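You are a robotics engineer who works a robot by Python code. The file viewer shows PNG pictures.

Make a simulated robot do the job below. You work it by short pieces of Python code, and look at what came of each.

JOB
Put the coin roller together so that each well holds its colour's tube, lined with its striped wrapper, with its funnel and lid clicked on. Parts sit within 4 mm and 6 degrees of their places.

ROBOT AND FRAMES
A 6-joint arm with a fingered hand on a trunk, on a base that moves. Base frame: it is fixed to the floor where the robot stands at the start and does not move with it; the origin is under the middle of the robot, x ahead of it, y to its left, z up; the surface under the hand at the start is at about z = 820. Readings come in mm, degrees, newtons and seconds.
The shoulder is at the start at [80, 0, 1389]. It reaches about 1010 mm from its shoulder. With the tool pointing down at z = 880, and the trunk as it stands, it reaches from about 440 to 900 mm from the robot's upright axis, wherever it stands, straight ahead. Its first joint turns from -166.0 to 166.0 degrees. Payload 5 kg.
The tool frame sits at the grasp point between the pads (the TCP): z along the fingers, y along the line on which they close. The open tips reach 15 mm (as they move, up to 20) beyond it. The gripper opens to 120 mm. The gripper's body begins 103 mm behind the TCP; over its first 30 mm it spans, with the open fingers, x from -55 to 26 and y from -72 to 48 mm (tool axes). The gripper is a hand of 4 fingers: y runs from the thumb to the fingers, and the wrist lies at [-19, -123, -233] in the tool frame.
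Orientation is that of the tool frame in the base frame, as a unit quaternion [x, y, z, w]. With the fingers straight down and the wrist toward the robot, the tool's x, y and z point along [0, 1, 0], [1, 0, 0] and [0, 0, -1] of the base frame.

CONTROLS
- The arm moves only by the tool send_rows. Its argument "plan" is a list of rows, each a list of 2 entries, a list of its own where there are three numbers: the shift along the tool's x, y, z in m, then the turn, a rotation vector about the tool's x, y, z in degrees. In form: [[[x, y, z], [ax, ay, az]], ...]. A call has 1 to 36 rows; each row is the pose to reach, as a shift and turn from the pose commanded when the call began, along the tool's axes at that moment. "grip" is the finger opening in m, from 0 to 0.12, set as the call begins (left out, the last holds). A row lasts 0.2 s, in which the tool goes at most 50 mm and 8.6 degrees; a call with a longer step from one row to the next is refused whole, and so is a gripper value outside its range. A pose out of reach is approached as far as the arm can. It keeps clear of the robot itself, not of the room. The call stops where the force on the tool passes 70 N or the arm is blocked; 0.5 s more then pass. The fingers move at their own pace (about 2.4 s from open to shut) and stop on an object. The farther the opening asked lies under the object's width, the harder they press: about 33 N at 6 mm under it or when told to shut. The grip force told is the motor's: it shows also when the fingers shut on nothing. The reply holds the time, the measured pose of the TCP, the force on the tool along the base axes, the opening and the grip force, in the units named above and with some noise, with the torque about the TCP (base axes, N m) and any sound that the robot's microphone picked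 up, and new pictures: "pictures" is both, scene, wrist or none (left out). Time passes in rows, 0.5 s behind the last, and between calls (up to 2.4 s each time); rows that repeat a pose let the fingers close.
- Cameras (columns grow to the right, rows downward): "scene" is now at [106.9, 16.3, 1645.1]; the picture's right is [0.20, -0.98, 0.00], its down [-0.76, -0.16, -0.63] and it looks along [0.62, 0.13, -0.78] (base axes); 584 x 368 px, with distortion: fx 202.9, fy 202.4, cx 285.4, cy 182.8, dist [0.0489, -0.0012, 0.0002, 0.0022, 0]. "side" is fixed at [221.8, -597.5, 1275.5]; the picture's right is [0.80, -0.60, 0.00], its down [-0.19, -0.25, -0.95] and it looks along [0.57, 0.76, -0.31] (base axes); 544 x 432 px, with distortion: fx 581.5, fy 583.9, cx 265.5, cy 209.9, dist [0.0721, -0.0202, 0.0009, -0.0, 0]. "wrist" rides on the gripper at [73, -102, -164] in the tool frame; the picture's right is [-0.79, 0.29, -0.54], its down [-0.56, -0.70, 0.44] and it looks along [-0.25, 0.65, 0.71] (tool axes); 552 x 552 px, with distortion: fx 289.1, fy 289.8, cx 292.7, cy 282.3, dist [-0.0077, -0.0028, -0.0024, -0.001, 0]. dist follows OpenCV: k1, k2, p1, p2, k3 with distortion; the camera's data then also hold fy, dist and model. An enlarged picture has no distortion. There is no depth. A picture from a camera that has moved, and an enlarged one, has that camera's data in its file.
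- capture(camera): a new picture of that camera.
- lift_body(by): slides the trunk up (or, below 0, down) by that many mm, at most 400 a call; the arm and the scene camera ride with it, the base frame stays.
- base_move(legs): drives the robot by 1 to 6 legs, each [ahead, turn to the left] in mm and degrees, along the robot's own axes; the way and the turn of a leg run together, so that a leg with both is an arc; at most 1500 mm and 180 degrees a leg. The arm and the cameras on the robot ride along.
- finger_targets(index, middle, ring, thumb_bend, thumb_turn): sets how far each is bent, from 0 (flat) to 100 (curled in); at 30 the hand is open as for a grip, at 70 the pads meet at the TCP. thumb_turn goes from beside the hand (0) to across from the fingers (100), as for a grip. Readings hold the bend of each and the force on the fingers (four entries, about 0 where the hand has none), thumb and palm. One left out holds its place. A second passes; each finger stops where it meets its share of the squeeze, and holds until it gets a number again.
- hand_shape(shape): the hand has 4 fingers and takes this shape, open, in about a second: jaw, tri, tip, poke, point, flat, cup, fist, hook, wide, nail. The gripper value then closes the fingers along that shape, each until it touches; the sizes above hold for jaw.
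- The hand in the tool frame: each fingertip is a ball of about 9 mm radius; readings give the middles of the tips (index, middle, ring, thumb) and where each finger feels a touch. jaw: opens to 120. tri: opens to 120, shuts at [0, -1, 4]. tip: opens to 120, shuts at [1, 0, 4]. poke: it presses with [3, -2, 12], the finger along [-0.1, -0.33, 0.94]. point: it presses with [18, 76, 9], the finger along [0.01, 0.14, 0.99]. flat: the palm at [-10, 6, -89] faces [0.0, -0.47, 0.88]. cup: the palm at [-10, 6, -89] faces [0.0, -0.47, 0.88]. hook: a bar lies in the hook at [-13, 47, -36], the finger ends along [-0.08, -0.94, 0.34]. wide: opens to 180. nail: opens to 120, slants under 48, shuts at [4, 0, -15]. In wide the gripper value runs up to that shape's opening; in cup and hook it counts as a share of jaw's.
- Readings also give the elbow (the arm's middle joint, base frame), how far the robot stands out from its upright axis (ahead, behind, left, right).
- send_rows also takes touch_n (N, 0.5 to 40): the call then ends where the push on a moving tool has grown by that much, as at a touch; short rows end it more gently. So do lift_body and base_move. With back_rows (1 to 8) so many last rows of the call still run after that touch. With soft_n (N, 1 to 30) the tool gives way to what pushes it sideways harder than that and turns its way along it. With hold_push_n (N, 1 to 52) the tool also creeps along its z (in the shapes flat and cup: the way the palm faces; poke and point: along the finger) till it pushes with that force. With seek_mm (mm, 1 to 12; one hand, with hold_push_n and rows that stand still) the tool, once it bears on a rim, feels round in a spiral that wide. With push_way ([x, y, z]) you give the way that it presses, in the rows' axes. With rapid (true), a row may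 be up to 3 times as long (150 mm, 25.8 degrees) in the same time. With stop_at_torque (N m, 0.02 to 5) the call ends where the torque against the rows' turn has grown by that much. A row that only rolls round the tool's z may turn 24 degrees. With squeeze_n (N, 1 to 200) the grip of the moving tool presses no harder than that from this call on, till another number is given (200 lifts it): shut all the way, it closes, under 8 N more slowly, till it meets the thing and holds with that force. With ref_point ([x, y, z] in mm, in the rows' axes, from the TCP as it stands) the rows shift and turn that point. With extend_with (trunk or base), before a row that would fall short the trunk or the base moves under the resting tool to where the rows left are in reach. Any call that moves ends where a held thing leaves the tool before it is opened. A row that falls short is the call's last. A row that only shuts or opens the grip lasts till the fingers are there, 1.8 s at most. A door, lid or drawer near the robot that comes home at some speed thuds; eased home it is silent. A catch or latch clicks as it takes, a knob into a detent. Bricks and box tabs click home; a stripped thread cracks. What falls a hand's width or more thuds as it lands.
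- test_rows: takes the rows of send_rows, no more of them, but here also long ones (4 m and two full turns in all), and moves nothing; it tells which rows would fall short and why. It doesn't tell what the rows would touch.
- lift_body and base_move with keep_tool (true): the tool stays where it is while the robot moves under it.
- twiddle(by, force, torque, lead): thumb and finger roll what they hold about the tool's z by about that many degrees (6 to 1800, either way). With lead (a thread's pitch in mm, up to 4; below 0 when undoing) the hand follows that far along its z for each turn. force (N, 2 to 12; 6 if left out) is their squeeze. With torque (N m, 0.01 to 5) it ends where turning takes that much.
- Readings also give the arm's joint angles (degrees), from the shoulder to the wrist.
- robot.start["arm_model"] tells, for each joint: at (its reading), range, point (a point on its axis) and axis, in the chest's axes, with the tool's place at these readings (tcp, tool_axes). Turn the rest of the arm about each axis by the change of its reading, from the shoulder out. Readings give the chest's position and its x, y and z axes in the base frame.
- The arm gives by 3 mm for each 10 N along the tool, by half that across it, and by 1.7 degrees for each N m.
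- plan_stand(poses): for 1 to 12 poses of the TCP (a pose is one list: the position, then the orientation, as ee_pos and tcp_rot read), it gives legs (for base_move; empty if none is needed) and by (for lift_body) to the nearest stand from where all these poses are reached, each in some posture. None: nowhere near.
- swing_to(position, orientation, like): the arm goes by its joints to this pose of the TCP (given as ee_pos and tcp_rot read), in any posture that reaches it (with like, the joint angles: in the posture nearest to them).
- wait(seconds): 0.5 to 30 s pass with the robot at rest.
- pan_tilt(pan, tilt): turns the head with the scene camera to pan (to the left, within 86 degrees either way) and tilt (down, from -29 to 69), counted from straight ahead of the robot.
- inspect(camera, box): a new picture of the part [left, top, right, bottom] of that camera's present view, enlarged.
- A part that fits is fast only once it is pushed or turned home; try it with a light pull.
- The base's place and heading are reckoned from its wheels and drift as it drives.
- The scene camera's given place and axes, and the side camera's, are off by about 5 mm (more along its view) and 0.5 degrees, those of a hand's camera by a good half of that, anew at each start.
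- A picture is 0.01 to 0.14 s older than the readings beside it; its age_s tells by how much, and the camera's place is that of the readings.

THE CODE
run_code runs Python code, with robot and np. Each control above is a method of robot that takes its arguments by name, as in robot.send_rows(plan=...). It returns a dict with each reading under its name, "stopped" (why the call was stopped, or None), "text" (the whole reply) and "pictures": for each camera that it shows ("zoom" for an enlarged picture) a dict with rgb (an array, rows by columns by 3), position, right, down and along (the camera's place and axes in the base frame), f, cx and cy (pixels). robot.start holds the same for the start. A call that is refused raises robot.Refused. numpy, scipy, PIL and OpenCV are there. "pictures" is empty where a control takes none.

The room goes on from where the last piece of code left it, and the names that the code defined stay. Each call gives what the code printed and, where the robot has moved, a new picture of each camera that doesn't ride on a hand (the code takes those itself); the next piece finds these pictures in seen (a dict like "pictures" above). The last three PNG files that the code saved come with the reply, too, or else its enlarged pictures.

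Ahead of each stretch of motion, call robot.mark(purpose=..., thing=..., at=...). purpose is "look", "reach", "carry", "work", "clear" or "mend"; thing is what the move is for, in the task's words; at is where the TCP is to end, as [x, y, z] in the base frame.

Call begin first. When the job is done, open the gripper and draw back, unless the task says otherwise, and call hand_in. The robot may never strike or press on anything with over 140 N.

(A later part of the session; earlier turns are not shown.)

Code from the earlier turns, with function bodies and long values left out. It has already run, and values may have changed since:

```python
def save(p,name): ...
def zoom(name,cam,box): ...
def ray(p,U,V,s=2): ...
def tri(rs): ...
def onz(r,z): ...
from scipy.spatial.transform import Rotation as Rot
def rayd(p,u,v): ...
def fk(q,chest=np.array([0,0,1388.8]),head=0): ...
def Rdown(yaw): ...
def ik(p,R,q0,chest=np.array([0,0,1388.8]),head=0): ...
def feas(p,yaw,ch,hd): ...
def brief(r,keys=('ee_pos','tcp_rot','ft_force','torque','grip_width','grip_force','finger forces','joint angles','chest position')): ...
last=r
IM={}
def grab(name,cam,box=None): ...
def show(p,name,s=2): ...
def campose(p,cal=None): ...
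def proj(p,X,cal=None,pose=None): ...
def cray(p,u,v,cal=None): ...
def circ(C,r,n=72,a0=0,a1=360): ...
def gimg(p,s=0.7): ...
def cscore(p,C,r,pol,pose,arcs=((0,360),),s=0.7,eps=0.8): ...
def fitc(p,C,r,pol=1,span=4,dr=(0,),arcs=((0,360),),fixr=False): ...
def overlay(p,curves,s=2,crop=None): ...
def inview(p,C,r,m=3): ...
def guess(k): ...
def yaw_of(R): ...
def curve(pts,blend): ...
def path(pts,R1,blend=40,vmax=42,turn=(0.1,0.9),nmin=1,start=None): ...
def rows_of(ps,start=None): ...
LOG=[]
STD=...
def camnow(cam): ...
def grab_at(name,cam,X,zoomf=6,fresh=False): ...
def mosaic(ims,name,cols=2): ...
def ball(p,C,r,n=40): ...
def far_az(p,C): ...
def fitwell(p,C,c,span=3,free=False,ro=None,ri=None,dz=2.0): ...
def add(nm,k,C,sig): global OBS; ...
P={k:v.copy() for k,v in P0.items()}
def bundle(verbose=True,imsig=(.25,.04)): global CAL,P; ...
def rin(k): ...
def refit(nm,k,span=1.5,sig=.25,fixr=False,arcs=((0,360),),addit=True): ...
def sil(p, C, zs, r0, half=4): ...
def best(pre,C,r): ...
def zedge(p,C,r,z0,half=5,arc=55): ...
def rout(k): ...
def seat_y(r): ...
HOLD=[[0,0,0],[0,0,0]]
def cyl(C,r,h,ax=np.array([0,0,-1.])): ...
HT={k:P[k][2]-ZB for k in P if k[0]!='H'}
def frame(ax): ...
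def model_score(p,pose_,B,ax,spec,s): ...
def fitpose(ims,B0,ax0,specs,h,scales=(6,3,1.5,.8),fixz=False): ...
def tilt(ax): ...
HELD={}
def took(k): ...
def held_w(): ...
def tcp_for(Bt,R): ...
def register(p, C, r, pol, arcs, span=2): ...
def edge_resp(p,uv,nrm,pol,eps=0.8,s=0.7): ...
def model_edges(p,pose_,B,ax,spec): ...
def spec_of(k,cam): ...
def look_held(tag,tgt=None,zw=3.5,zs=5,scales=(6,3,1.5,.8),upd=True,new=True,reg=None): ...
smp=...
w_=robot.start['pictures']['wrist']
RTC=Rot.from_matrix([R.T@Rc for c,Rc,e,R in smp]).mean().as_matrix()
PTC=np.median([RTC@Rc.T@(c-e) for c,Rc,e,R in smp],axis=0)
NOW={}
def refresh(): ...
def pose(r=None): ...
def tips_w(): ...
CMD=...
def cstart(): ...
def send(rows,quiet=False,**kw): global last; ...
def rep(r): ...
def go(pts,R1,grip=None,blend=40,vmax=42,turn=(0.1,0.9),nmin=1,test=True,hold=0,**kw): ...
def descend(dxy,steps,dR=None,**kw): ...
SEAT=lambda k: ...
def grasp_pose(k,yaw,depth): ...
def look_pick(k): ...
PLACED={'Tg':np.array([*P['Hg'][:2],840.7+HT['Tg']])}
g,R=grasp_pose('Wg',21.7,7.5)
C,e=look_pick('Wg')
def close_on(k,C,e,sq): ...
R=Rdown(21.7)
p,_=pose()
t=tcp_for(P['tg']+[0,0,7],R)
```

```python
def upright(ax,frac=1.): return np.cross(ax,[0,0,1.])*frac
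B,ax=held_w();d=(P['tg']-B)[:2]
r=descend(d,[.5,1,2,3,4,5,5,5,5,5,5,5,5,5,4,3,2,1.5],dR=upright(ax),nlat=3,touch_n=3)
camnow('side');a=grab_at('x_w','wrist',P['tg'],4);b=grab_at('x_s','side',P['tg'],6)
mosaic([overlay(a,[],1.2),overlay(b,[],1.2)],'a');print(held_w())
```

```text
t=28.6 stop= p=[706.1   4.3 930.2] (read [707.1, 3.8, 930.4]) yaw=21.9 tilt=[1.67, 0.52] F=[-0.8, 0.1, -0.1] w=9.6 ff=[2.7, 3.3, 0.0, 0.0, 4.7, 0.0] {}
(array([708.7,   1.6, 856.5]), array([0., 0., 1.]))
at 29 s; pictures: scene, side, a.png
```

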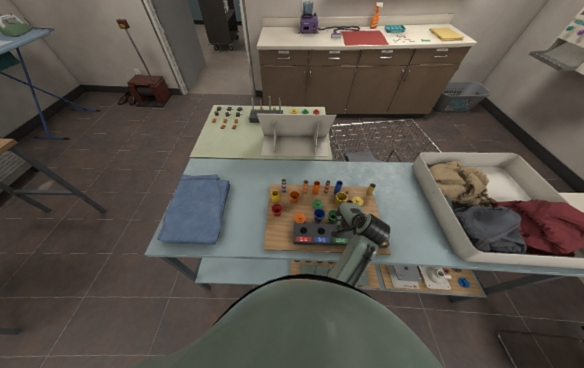

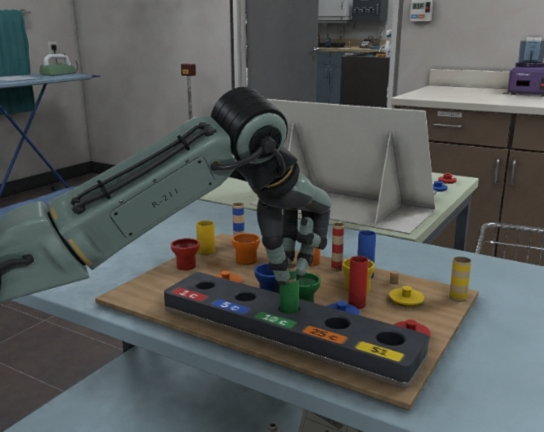

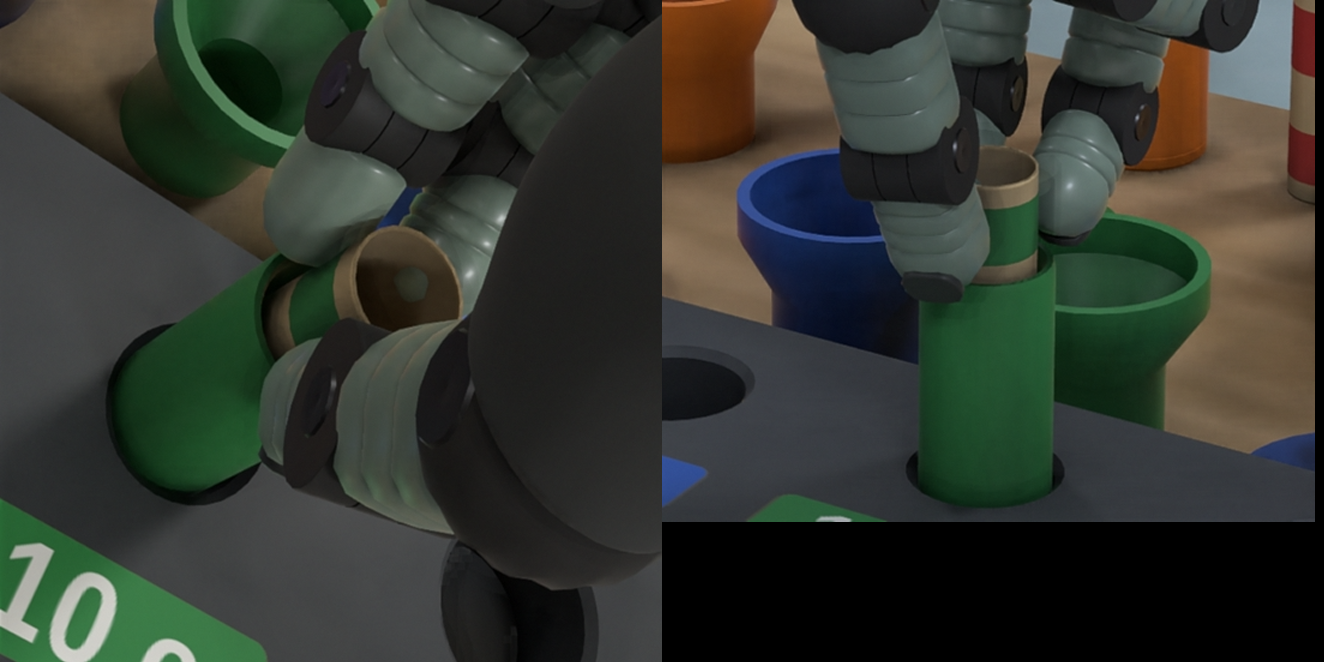

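```python
NAME={'r':'red','g':'green','b':'blue','o':'orange','y':'yellow'};KIND={'T':'tube','W':'wrapper','F':'funnel','L':'lid'}
def nm(k): return NAME[k[1]]+' '+KIND[k[0]]
def reach(k,yaw,depth,grip,zup,hold=2,via=None,blend=(30,30),turn=(0.1,0.85),dxy=(0,0)):
    HELD.clear();g,R=grasp_pose(k,yaw,depth);g[:2]+=dxy;p,_=pose()
    robot.mark(purpose='reach',thing=nm(k),at=g.round().tolist())
    z0,z1=(zup,zup) if np.isscalar(zup) else zup
    pts=[[p[0],p[1],z0]]+([] if via is None else via)+[[g[0],g[1],z1],g]
    bl=[blend[0]]+[50]*(len(pts)-3)+[blend[1]]
    go(pts,R,grip=grip,blend=bl,hold=hold,turn=turn)
    return look_pick(k)
C,e=reach('Tb',21.7,12,46,(975,968),hold=3)
def check_stack(c,z0,r,pol=1):
    camnow('side');H=P['H'+c];p=grab_at('chk','side',[H[0],H[1],z0-15],6)
    zs=np.arange(z0-8,z0+8,.2);po=campose(p)
    s=[max(cscore(p,np.array([H[0]+dx*.8,H[1]-dx*.6,z]),r,pol,po) for dx in np.arange(-2.4,2.5,.4)) for z in zs]
    z=zs[np.argmax(s)];print(c,'top z',round(z,1),'score',round(max(s),2));return overlay(p,[circ([H[0],H[1],z],r,30)],1.2)
mosaic([check_stack('g',923,rin('Wg'))],'b',1)
```

```text
t=33.3 stop= p=[938.9  70.1 905.6] (read [939.5, 71.7, 905.0]) yaw=21.9 tilt=[0.06, 0.14] F=[-0.7, 0.3, 0.0] w=43.8 ff=[0.0, 0.1, 0.0, 0.0, 0.0, 0.0] {}
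Tb seen at [939.2  67.5 912.9] vs map [-1.8 -1.9] score 0.94 hand should shift [-1.7 -2.1] tip depth [12.7 12.1 10.9]
g top z 926.0 score 1.38
at 33 s; pictures: scene, side, a.png, b.png
```

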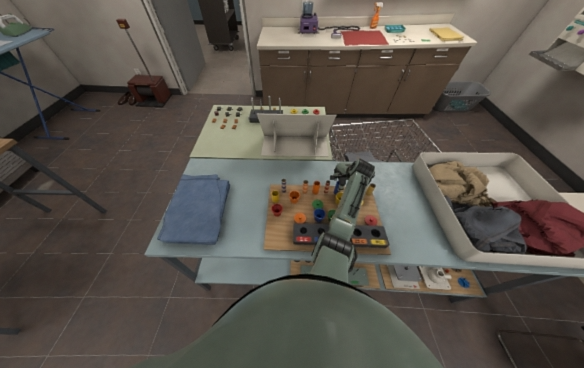

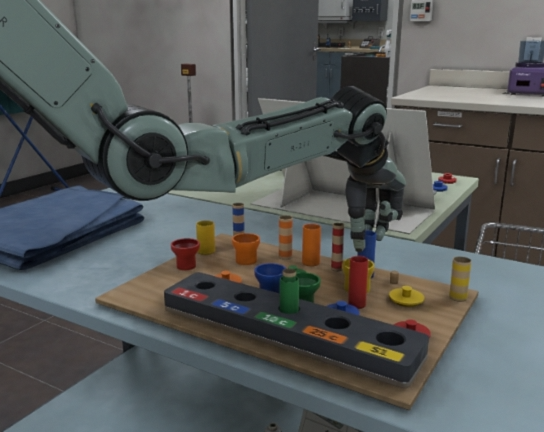

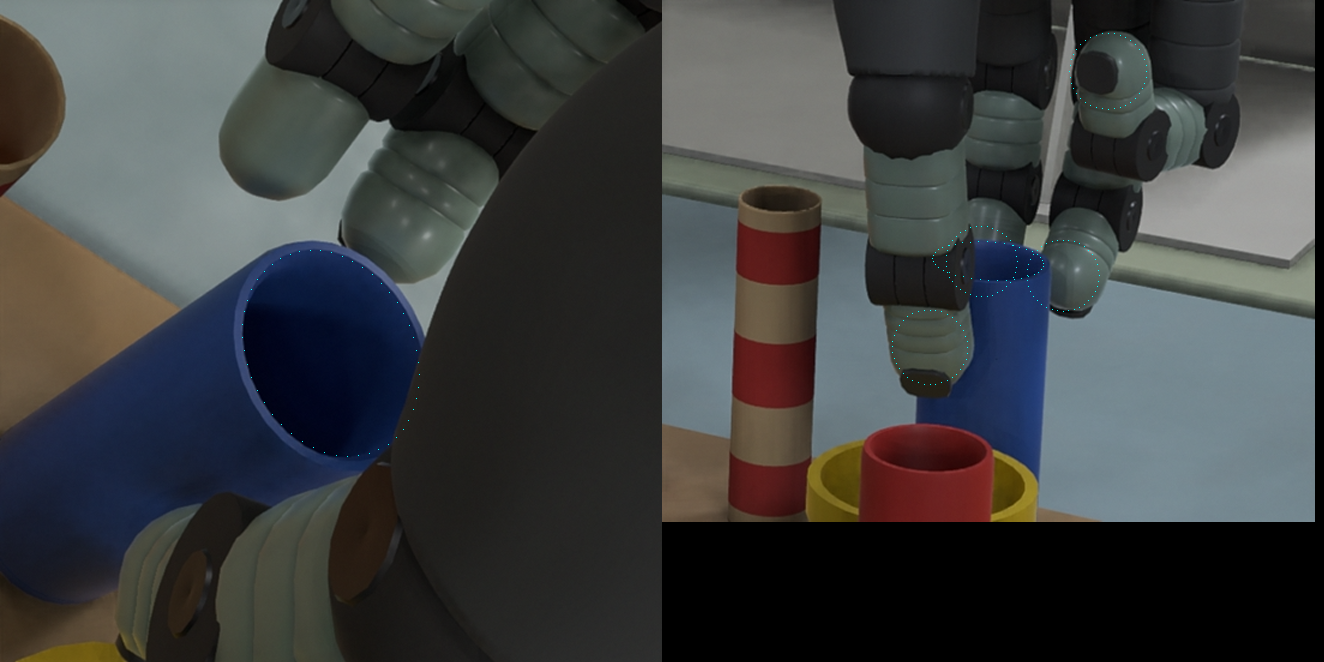

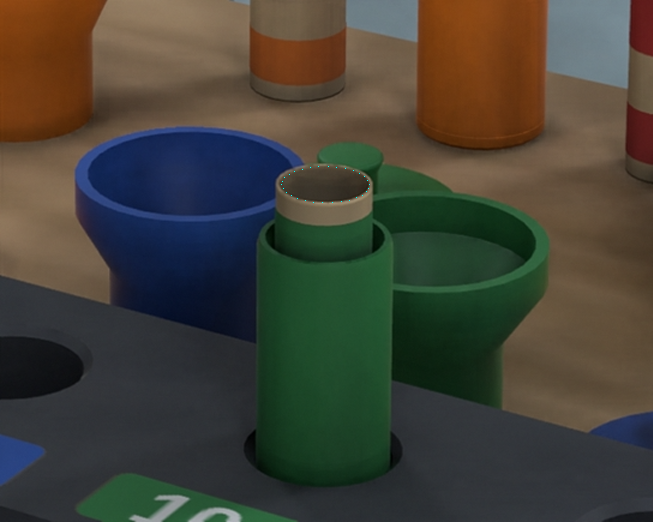

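```python
def gripped():
    f=last['finger forces'];assert min(f[0],f[1],f[4])>.7,f
def carry(tgtB,yaw,zup,via=None,blend=(30,20),final_drop=30,turn=(0.2,0.85),dxy=(0,0)):
    R=Rdown(yaw);p,_=pose();t=tcp_for(tgtB,R);t[:2]+=dxy;k=HELD['k']
    robot.mark(purpose='carry',thing=nm(k),at=(t-[0,0,final_drop]).round().tolist())
    z0,z1=(zup,zup) if np.isscalar(zup) else zup
    zb=HELD['B'][2]
    pts=[[p[0],p[1],z0+zb]]+([] if via is None else [[v[0],v[1],v[2]+zb] for v in via])+[[t[0],t[1],z1+zb],t]
    return go(pts,R,blend=[blend[0]]+[50]*(len(pts)-3)+[blend[1]],turn=turn)
close_on('Tb',C,e,12);gripped()
# foot of the tube passes at z 903, over the funnels (878); the fingers pass over the wrappers
carry(P['Hb']+[0,0,7],21.7,(905,900),blend=(22,18),final_drop=32,dxy=(0,1.5))
B,ax=look_held('tb1','Hb')
```

```text
t=34.2 stop= p=[937.7  69.8 905.4] (read [937.4, 69.3, 906.0]) yaw=21.9 tilt=[0.17, 0.28] F=[0.4, -0.6, 1.5] w=20.5 ff=[1.2, 1.2, 0.0, 0.0, 2.6, 0.0] {}
t=34.9 stop= p=[937.7  69.8 905.1] (read [937.4, 69.3, 905.8]) yaw=21.9 tilt=[0.16, 0.28] F=[-0.1, -0.3, 0.0] w=23.5 ff=[5.6, 6.7, 0.0, 0.0, 11.4, 0.1] {'mean force': [-0.2, -0.37, 0.0]}
 tips [[11.4, 20.5, 4.9], [-10.5, 21.4, 4.9], [-32.7, -7.9, -72.4], [0.3, -21.0, 3.1]] touch [[6.4, 16.3, 4.3], [-9.5, 15.2, 3.9], None, [-1.2, -13.6, 4.0]]
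t=37.8 stop= p=[677.9  75.8 947.2] (read [678.0, 77.0, 948.4]) yaw=21.9 tilt=[0.1, -0.01] F=[-0.2, -0.5, 0.7] w=23.5 ff=[5.6, 6.6, 0.1, 0.1, 11.1, 0.1] {}
 reg wrist [0.6, 0.14, 0.29] 1.17 reg side [0.14, -0.0, 0.16] 1.49
Tb bottom [678.7  73.2 875. ] moved [-1.35, -2.0, 2.52] tilt [2.19, 1.42] score [0.67, 0.81] | in tool [-2.65, -0.4, 72.22] | to target [-1.55, -2.07, 9.32]
at 38 s; pictures: scene, side, a.png
```

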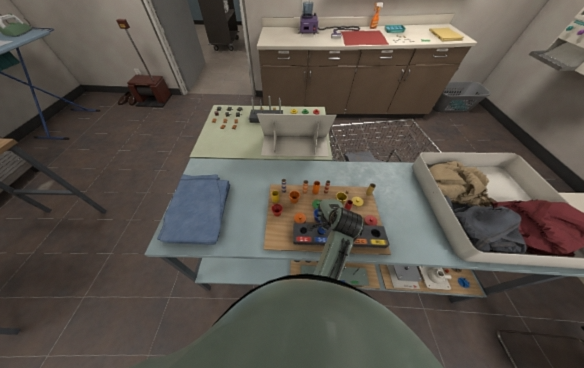

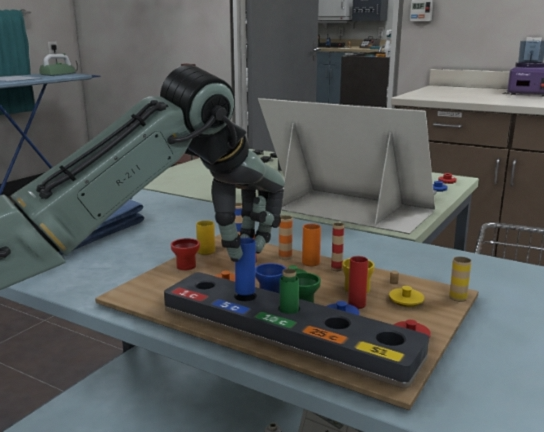

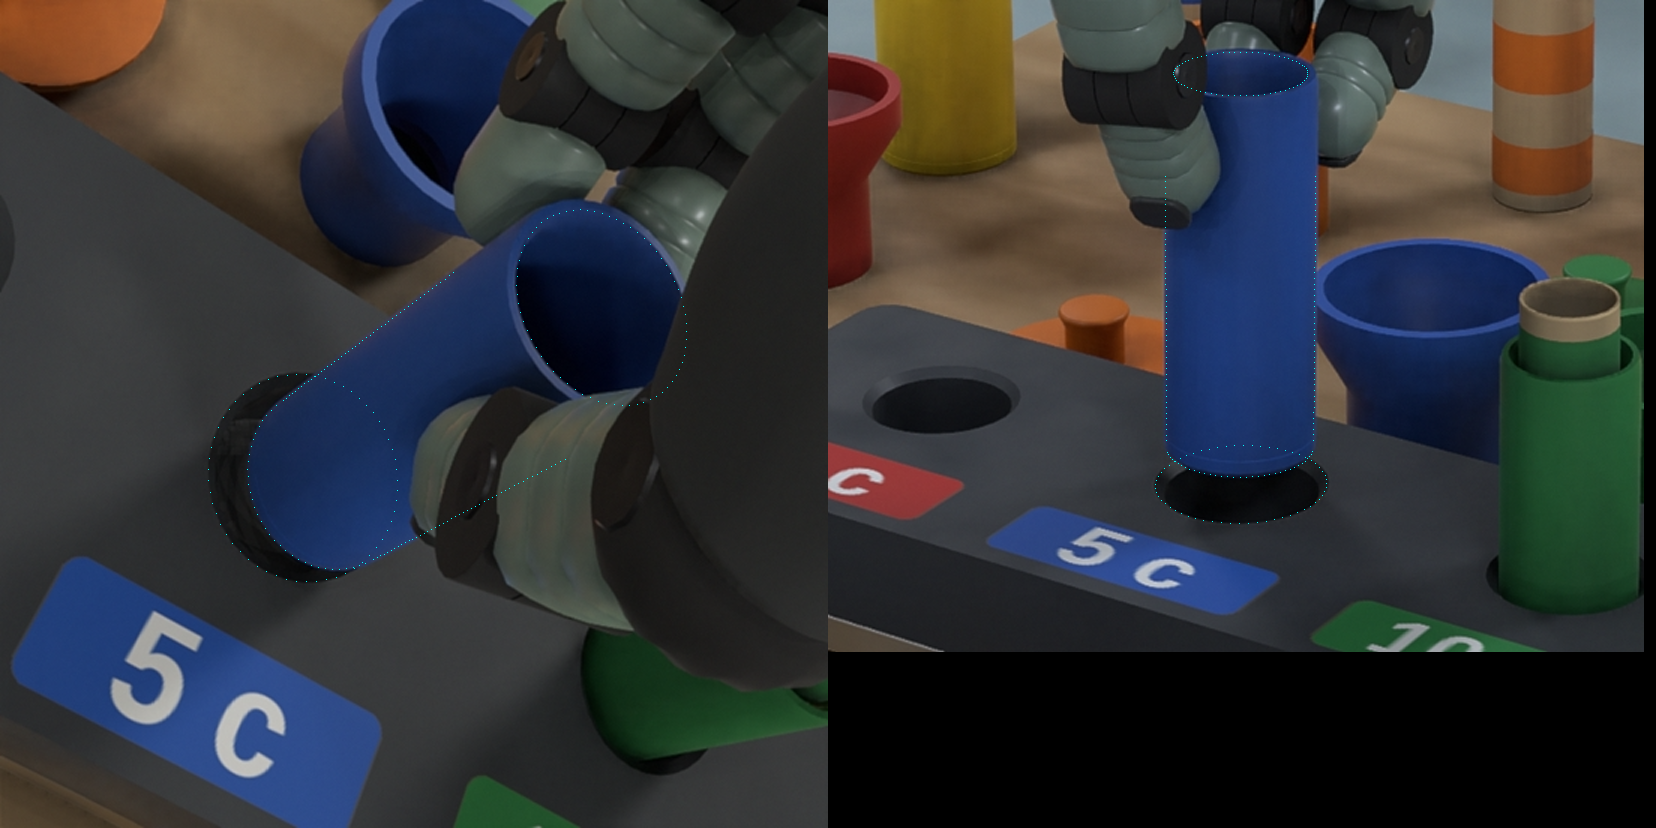

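```python
def close_on(k,C,e,sq):
    st=cstart()
    rows=[HOLD] if np.linalg.norm(e)<1.5 else rows_of([(st[0]+e,st[1])]*(5 if sq>=8 else 7),st)
    r=send(rows,grip=0,squeeze_n=sq)
    p,R=pose();HELD.update(k=k,B=np.array([-2.,0,p[2]-(P[k][2]-HT[k])-(2 if k[0] in 'TW' else 0)]),ax=np.array([0,0,-1.]))
    if k[0] in 'TW': HELD['ax']=np.array([0.005,.025,-1.]);HELD['ax']/=np.linalg.norm(HELD['ax'])
    print(' tips',last['fingertips'],'touch',last.get('touch'))
def steps_to(D,fine=1.5,over=4.5,head=(1,1.5,2,3,4)):
    s=list(head);rest=D-sum(s)-3-2-fine;n=int(np.ceil(rest/5))
    return s+[rest/n]*n+[3,2]+[fine]*int(1+over/fine)
def seat_tube(c):
    B,ax=held_w();d=(P['H'+c]-B)[:2]
    r=descend(d,steps_to(B[2]-840.8),dR=upright(ax),nlat=3,touch_n=4)
    print('foot z',held_w()[0][2].round(1))
    P['t'+c]=np.array([*P['H'+c][:2],840.7+HT['T'+c]])
    mosaic([check_stack(c,P['t'+c][2],rin('T'+c)),overlay(grab_at('x','wrist',P['t'+c]-[0,0,20],4),[],1)],'a');print('expected top',P['t'+c][2].round(1))
seat_tube('b')
```

```text
t=41.2 stop=stopped in row 14: the force on the tool changed by as much  p=[677.1  77.8 914.5] (read [678.1, 77.4, 915.8]) yaw=21.9 tilt=[2.12, 1.56] F=[-0.7, -0.2, 0.8] w=21.0 ff=[4.7, 6.4, 0.0, 0.1, 11.0, 0.0] {}
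foot z 842.3
b top z 923.5 score 0.65
expected top 923.1
at 41 s; pictures: scene, side, a.png
```

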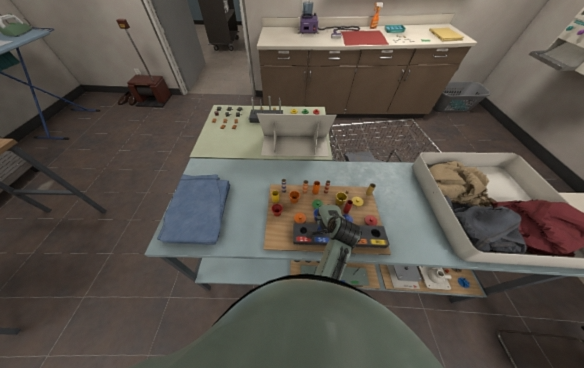

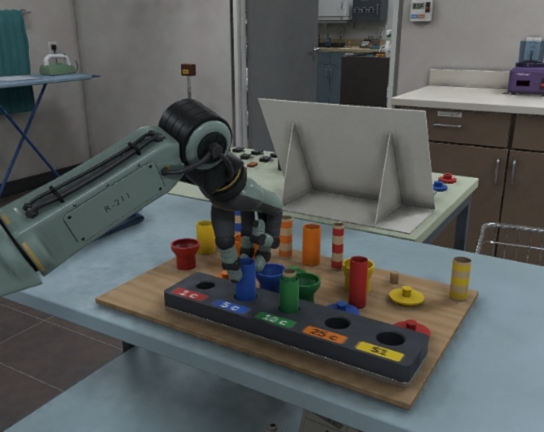

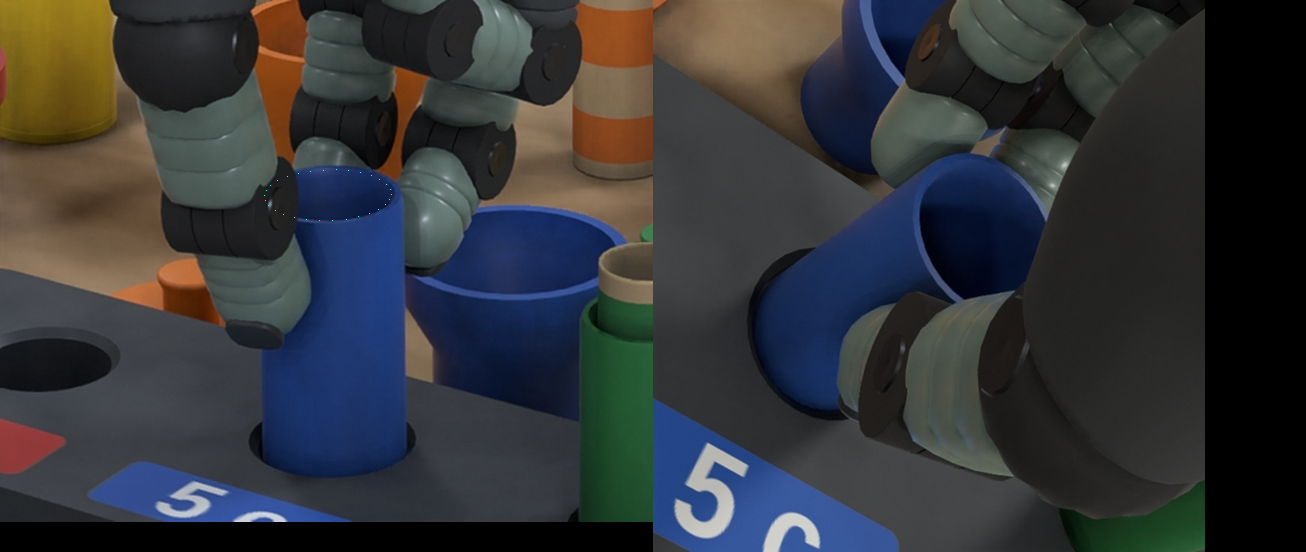

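```python
C,e=reach('Wb',21.7,5.5,40,(972,970),hold=2,dxy=(-1,-1))
```

```text
t=45.5 stop= p=[833.6 325.3 919.4] (read [834.6, 324.8, 918.2]) yaw=21.7 tilt=[-0.0, 0.07] F=[0.5, -0.3, 0.5] w=38.9 ff=[0.1, 0.0, 0.0, 0.0, 0.0, 0.0] {}
Wb seen at [837.8 325.3 920.7] vs map [ 1.2 -1.6] score 0.96 hand should shift [1.9 0.4] tip depth [6.4 6.1 5.3]
at 46 s; pictures: scene, side, a.png
```

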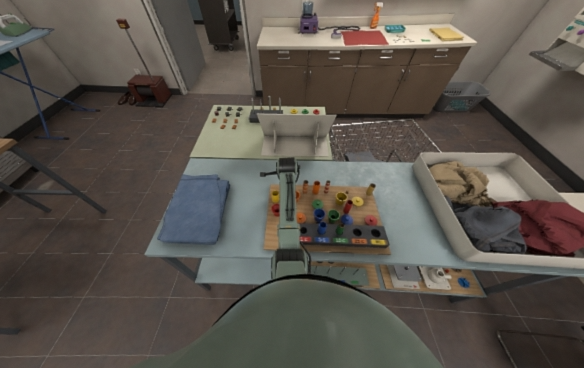

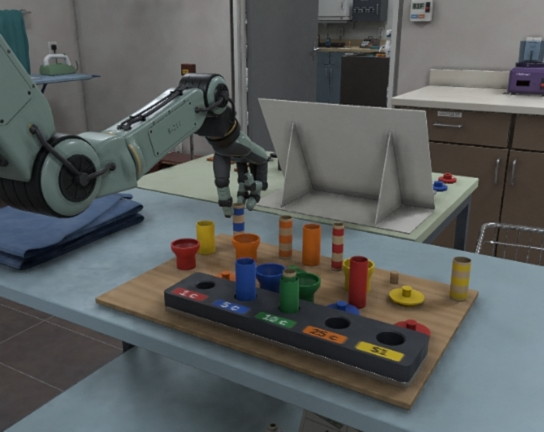

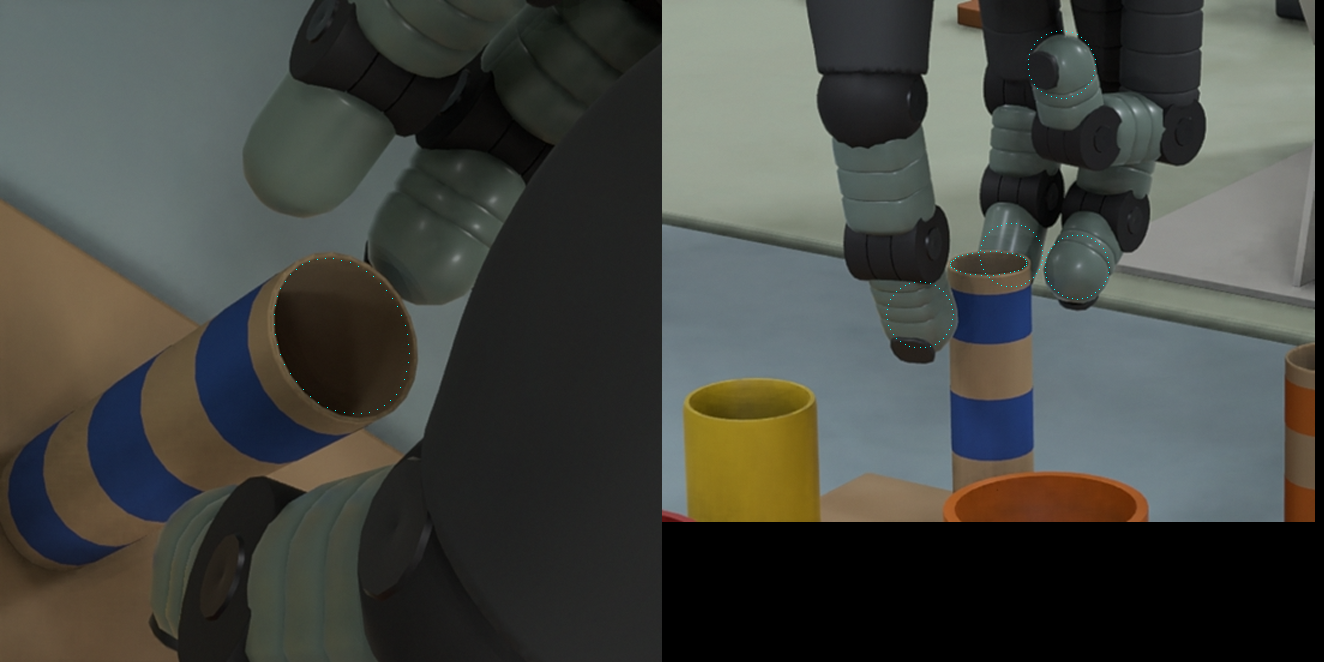

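```python
close_on('Wb',C,e,6);gripped()
carry(P['tb']+[0,0,7],21.7,(935,948),blend=(40,18),final_drop=72,dxy=(0.5,1))
B,ax=look_held('wb1','tb',reg=(P['tb'],rin('Tb'),1,100))
```

```text
t=47.4 stop= p=[837.6 324.7 918.8] (read [837.0, 326.3, 918.3]) yaw=21.8 tilt=[0.04, 0.03] F=[0.1, 0.0, -0.2] w=14.0 ff=[2.8, 2.7, 0.0, 0.0, 5.6, 0.1] {'mean force': [0.11, 0.15, 0.32]}
 tips [[11.2, 14.9, 4.4], [-12.2, 17.1, 4.9], [-33.0, -9.1, -73.9], [-0.1, -19.0, 3.6]] touch [[6.6, 10.0, 4.9], [-6.9, 10.0, 5.3], None, [-0.7, -11.1, 4.6]]
t=50.5 stop= p=[ 678.2   79.8 1017. ] (read [678.9, 79.5, 1017.7]) yaw=21.7 tilt=[-0.03, 0.2] F=[0.0, -0.6, -0.3] w=15.6 ff=[3.0, 3.6, 0.0, 0.1, 5.6, 0.0] {}
 reg wrist [0.63, 0.34, 0.26] 1.42 reg side [-0.7, 0.15, -0.62] 1.6
Wb bottom [678.7  77.9 930.5] moved [-0.2, -0.43, 0.1] tilt [1.56, 0.96] score [1.14, 1.25] | in tool [-2.33, -0.34, 86.46] | to target [-1.48, 2.62, 7.37]
at 50 s; pictures: scene, side, a.png
```

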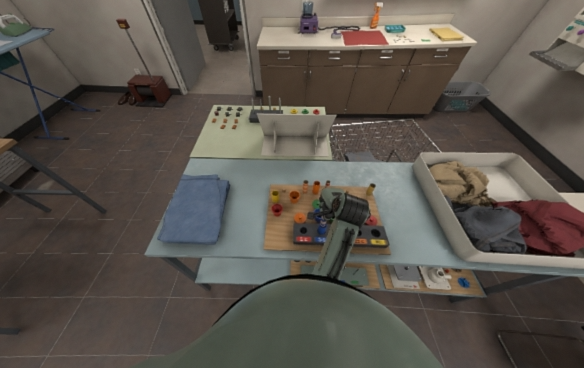

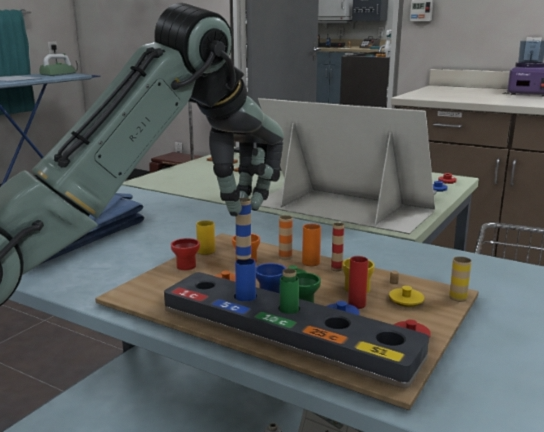

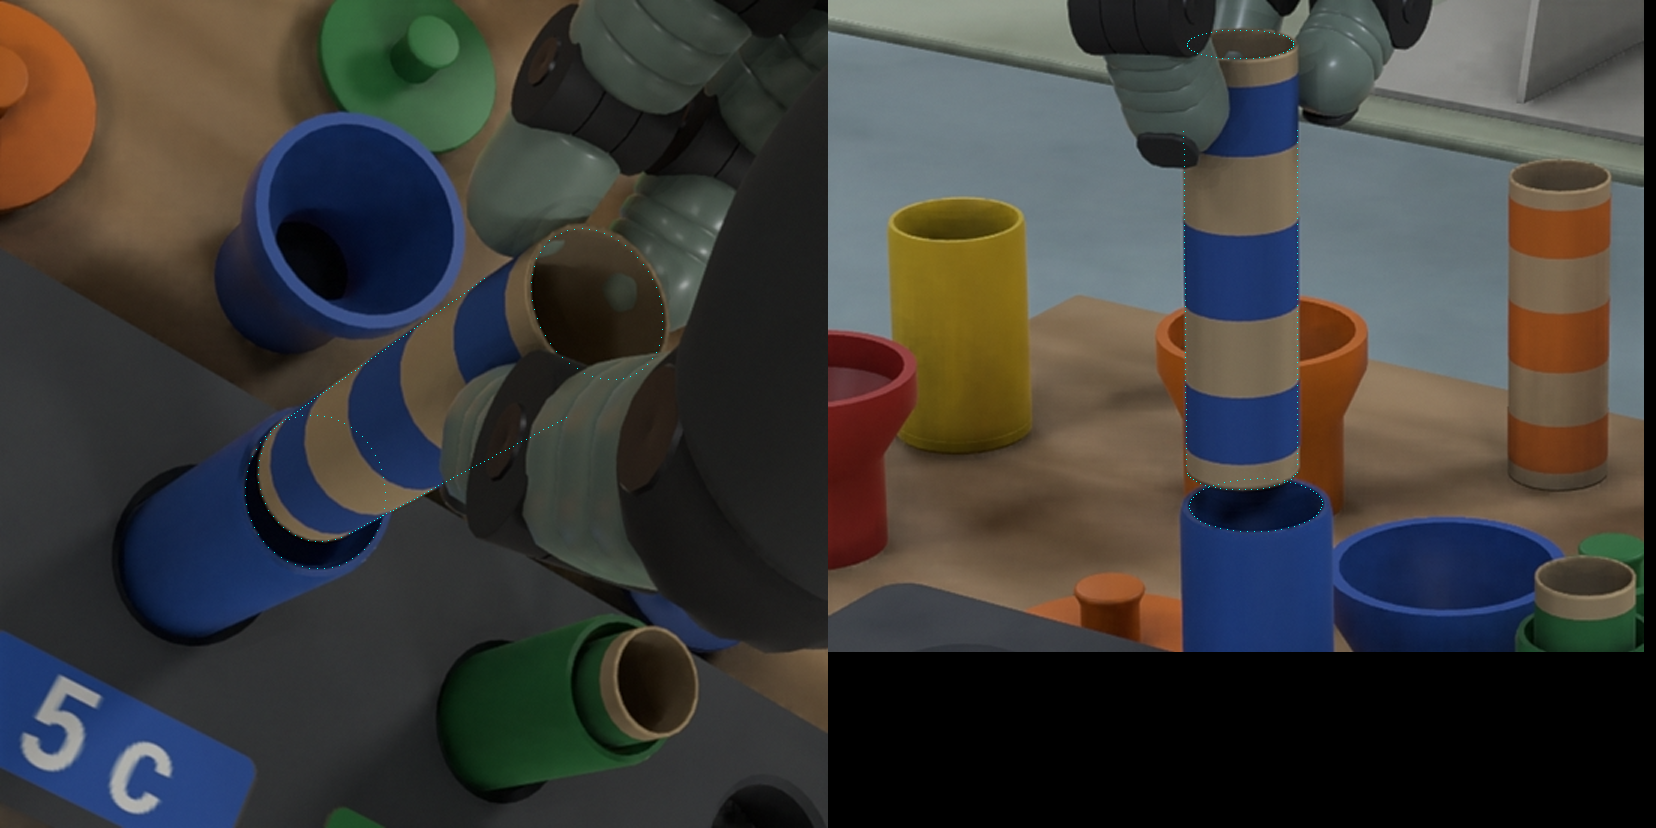

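```python
def seat_wrapper(c):
    B,ax=held_w();T=P['t'+c];d=(T-B)[:2];D=pose()[0][2]-(T[2]+15.5)
    head=[.5,1,2,3,4];tail=[4,2.5,1.5];rest=D-sum(head)-sum(tail);n=int(np.ceil(rest/5))
    r=descend(d,head+[rest/n]*n+tail,dR=upright(ax),nlat=3,touch_n=3)
    print('foot z',held_w()[0][2].round(1))
    camnow('side');a=grab_at('x_w','wrist',T,4);b=grab_at('x_s','side',T,6)
    mosaic([overlay(a,[],1),overlay(b,[],1)],'a')
seat_wrapper('b')
```

```text
t=54.8 stop= p=[678.4  77.  938.5] (read [677.0, 75.1, 939.0]) yaw=21.8 tilt=[1.5, 0.73] F=[0.6, 0.5, 0.2] w=15.6 ff=[3.2, 3.9, 0.0, 0.1, 5.7, 0.1] {}
foot z 852.1
at 55 s; pictures: scene, side, a.png
```

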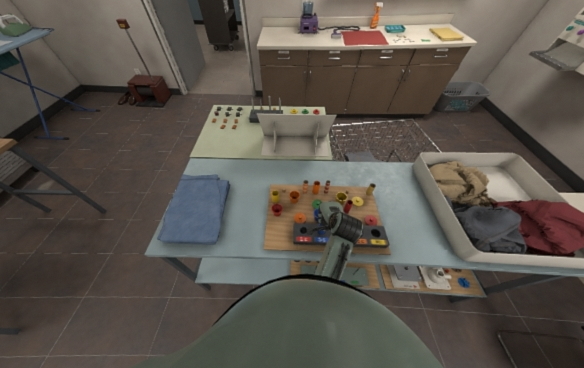

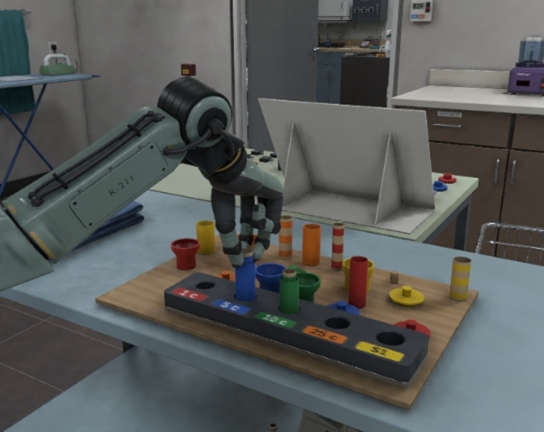

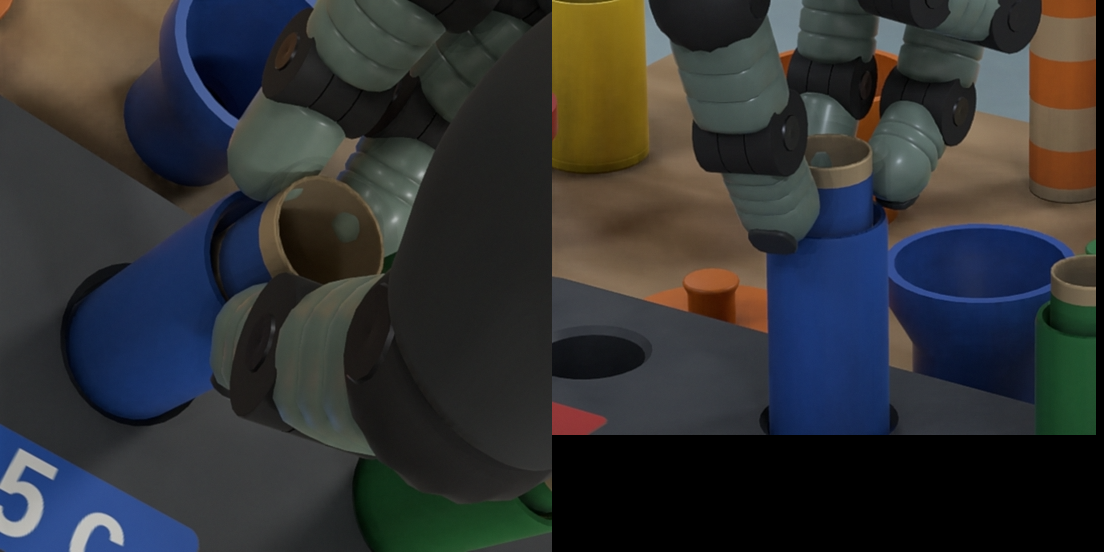

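```python
EA=np.array([np.cos(np.radians(21.8)),np.sin(np.radians(21.8))]);EL=np.array([-EA[1],EA[0]])
def W(a,l,z): return [*(P['Hg'][:2]+a*EA+l*EL),z]
C,e=reach('Tr',21.7,12,44,(982,968),hold=3,dxy=(-.5,-1))
mosaic([check_stack('b',935,rin('Wb'))],'b',1)
```

```text
t=59.1 stop= p=[844.4  -6.3 902.7] (read [844.2, -6.9, 902.7]) yaw=21.6 tilt=[0.02, -0.2] F=[0.1, -0.4, 0.6] w=43.1 ff=[0.0, 0.0, 0.0, 0.1, 0.1, 0.0] {}
Tr seen at [845.6  -2.5 911.3] vs map [-2.   0.7] score 1.17 hand should shift [-0.9  4.4] tip depth [13.6 13.3 13.5]
b top z 936.2 score 1.33
at 59 s; pictures: scene, side, a.png, b.png
```

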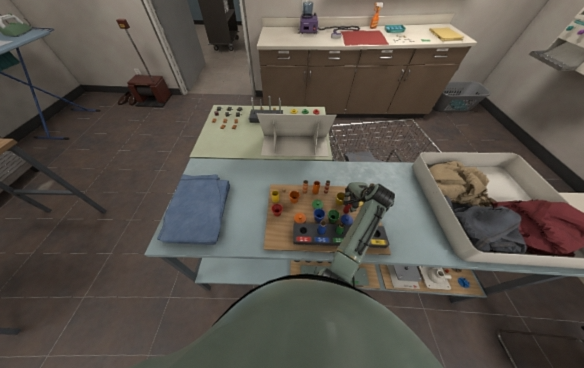

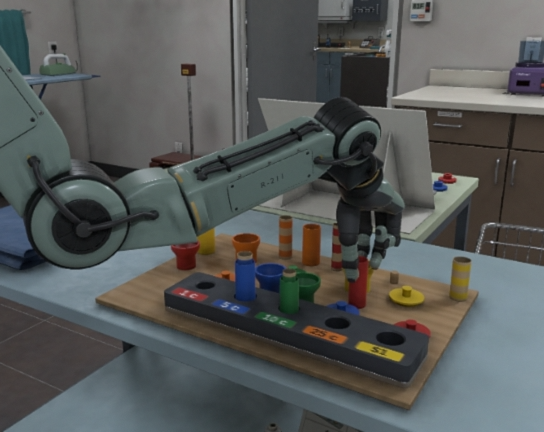

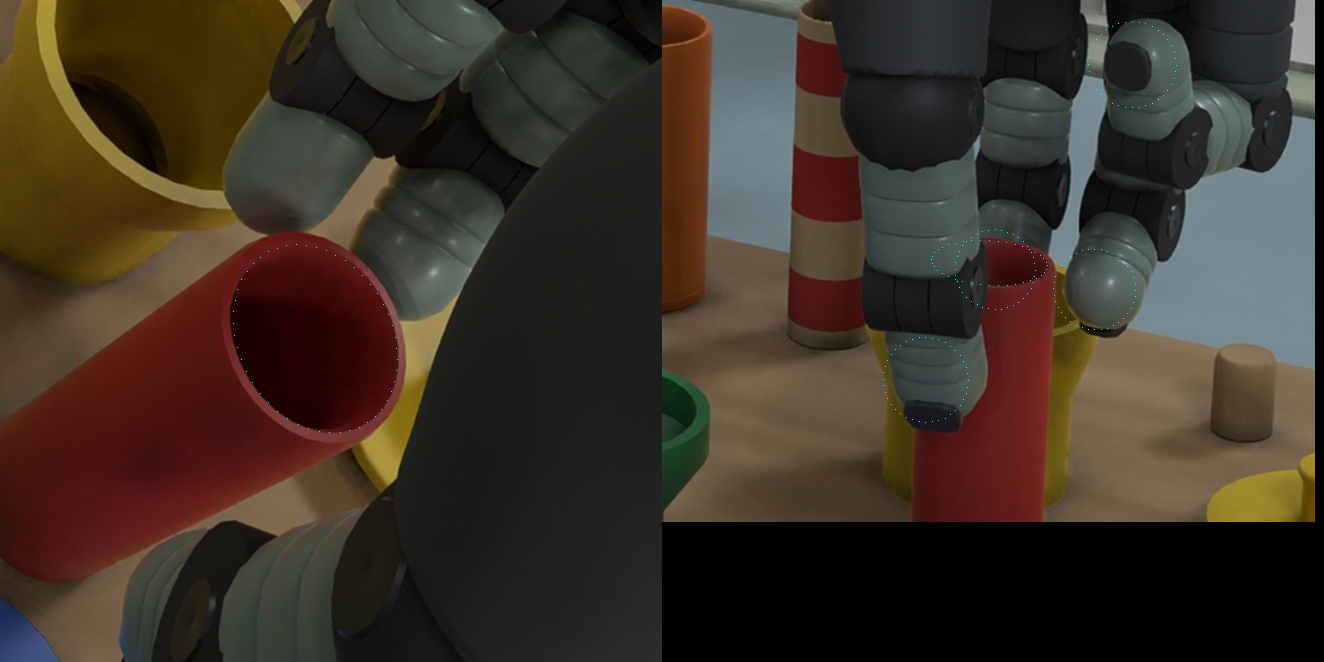

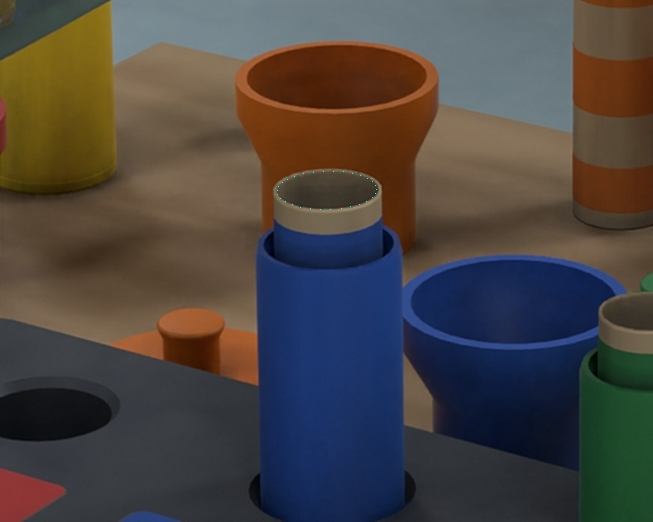

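```python
close_on('Tr',C,e*.9,12);gripped()
carry(P['Hr']+[0,0,7],21.7,(902,898),via=[W(75,110,902)],blend=(20,16),final_drop=32,dxy=(1,-1))
B,ax=look_held('tr1','Hr')
```

```text
t=60.6 stop= p=[843.1  -2.2 904.5] (read [844.3, -1.0, 903.5]) yaw=21.7 tilt=[-0.01, -0.19] F=[0.1, 0.5, -0.5] w=22.2 ff=[5.0, 4.9, 0.0, 0.0, 9.9, 0.0] {'mean force': [0.04, 0.17, 0.06]}
 tips [[12.4, 17.7, 3.7], [-12.0, 19.4, 3.9], [-32.9, -8.5, -68.6], [0.5, -20.0, 2.8]] touch [[7.8, 12.3, 5.1], [-9.8, 13.4, 3.7], None, [1.3, -12.9, 2.6]]
t=63.2 stop= p=[650.4 150.  944.1] (read [651.0, 149.7, 945.3]) yaw=21.5 tilt=[-0.03, -0.08] F=[-0.2, -0.5, -0.2] w=21.2 ff=[5.3, 5.2, 0.0, 0.0, 9.3, 0.1] {}
 reg wrist [-0.13, -1.74, 0.15] 1.19 reg side [0.11, 0.05, 0.2] 1.59
Tr bottom [651.3 146.9 873.1] moved [0.24, -1.04, 0.85] tilt [0.86, 0.06] score [0.75, 0.83] | in tool [-3.06, -0.16, 71.06] | to target [0.42, -1.12, 7.45]
at 63 s; pictures: scene, side, a.png
```

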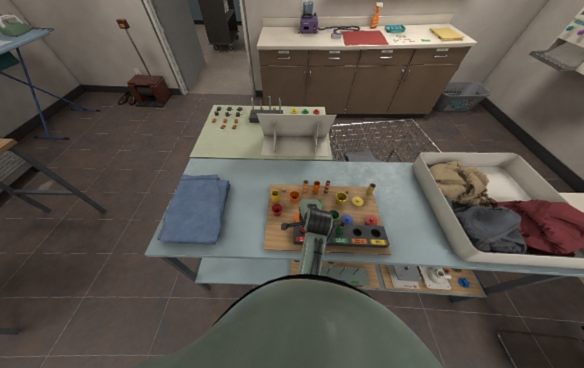

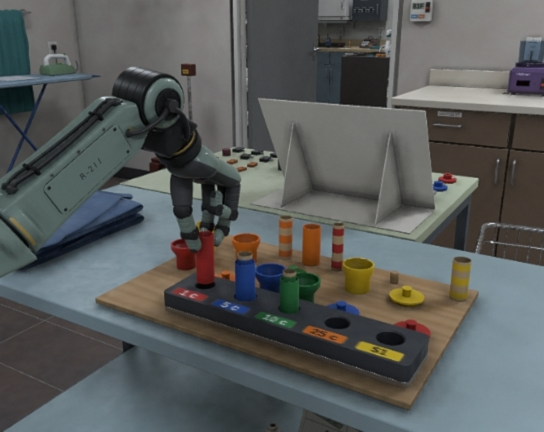

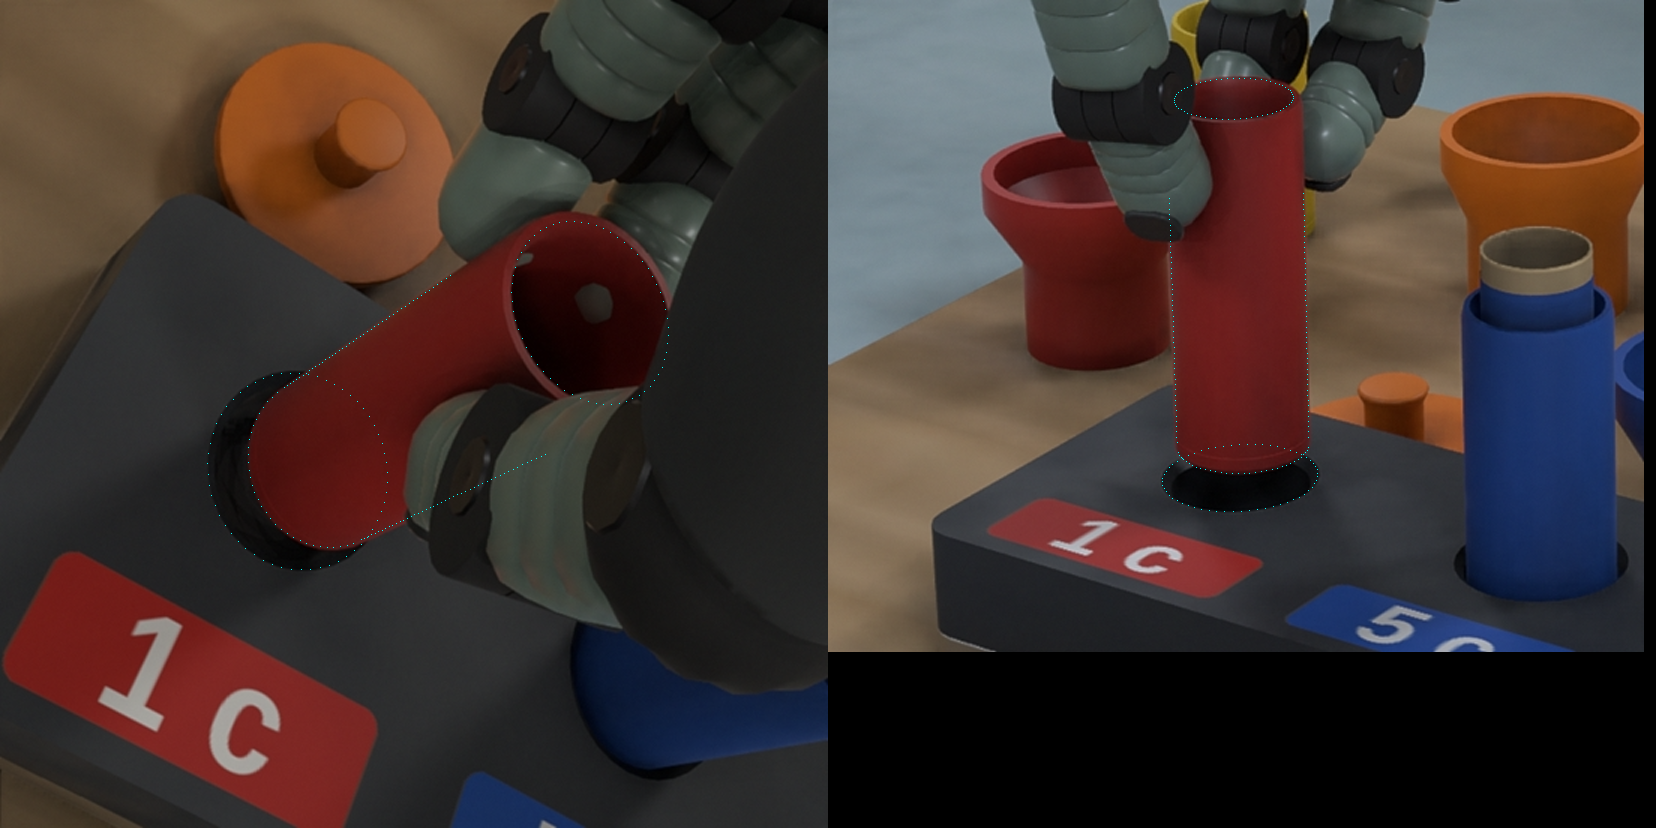

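```python
seat_tube('r')
assert abs(held_w()[0][2]-841)<2.5
import shutil;shutil.copy('a.png','b.png')
C,e=reach('Wr',21.7,5.5,40,(975,970),hold=2,dxy=(-1,0))
```

```text
t=66.3 stop=stopped in row 13: the force on the tool changed by as much  p=[649.1 151.2 911.8] (read [649.9, 150.6, 912.5]) yaw=21.6 tilt=[0.63, 0.16] F=[0.6, -0.3, 1.5] w=21.2 ff=[5.5, 5.6, 0.0, 0.1, 9.7, 0.1] {}
foot z 840.8
r top z 922.2 score 0.68
expected top 921.4
t=70.5 stop= p=[916.2 121.4 918.5] (read [917.3, 122.5, 918.0]) yaw=21.7 tilt=[0.16, 0.18] F=[0.5, 0.3, 0.6] w=40.7 ff=[0.0, 0.1, 0.0, 0.1, 0.0, 0.0] {}
Wr seen at [918.6 120.9 918.7] vs map [-1.2 -0.8] score 1.03 hand should shift [ 0.1 -0.1] tip depth [5.4 4.4 3.3]
at 71 s; pictures: scene, side, b.png, a.png
```

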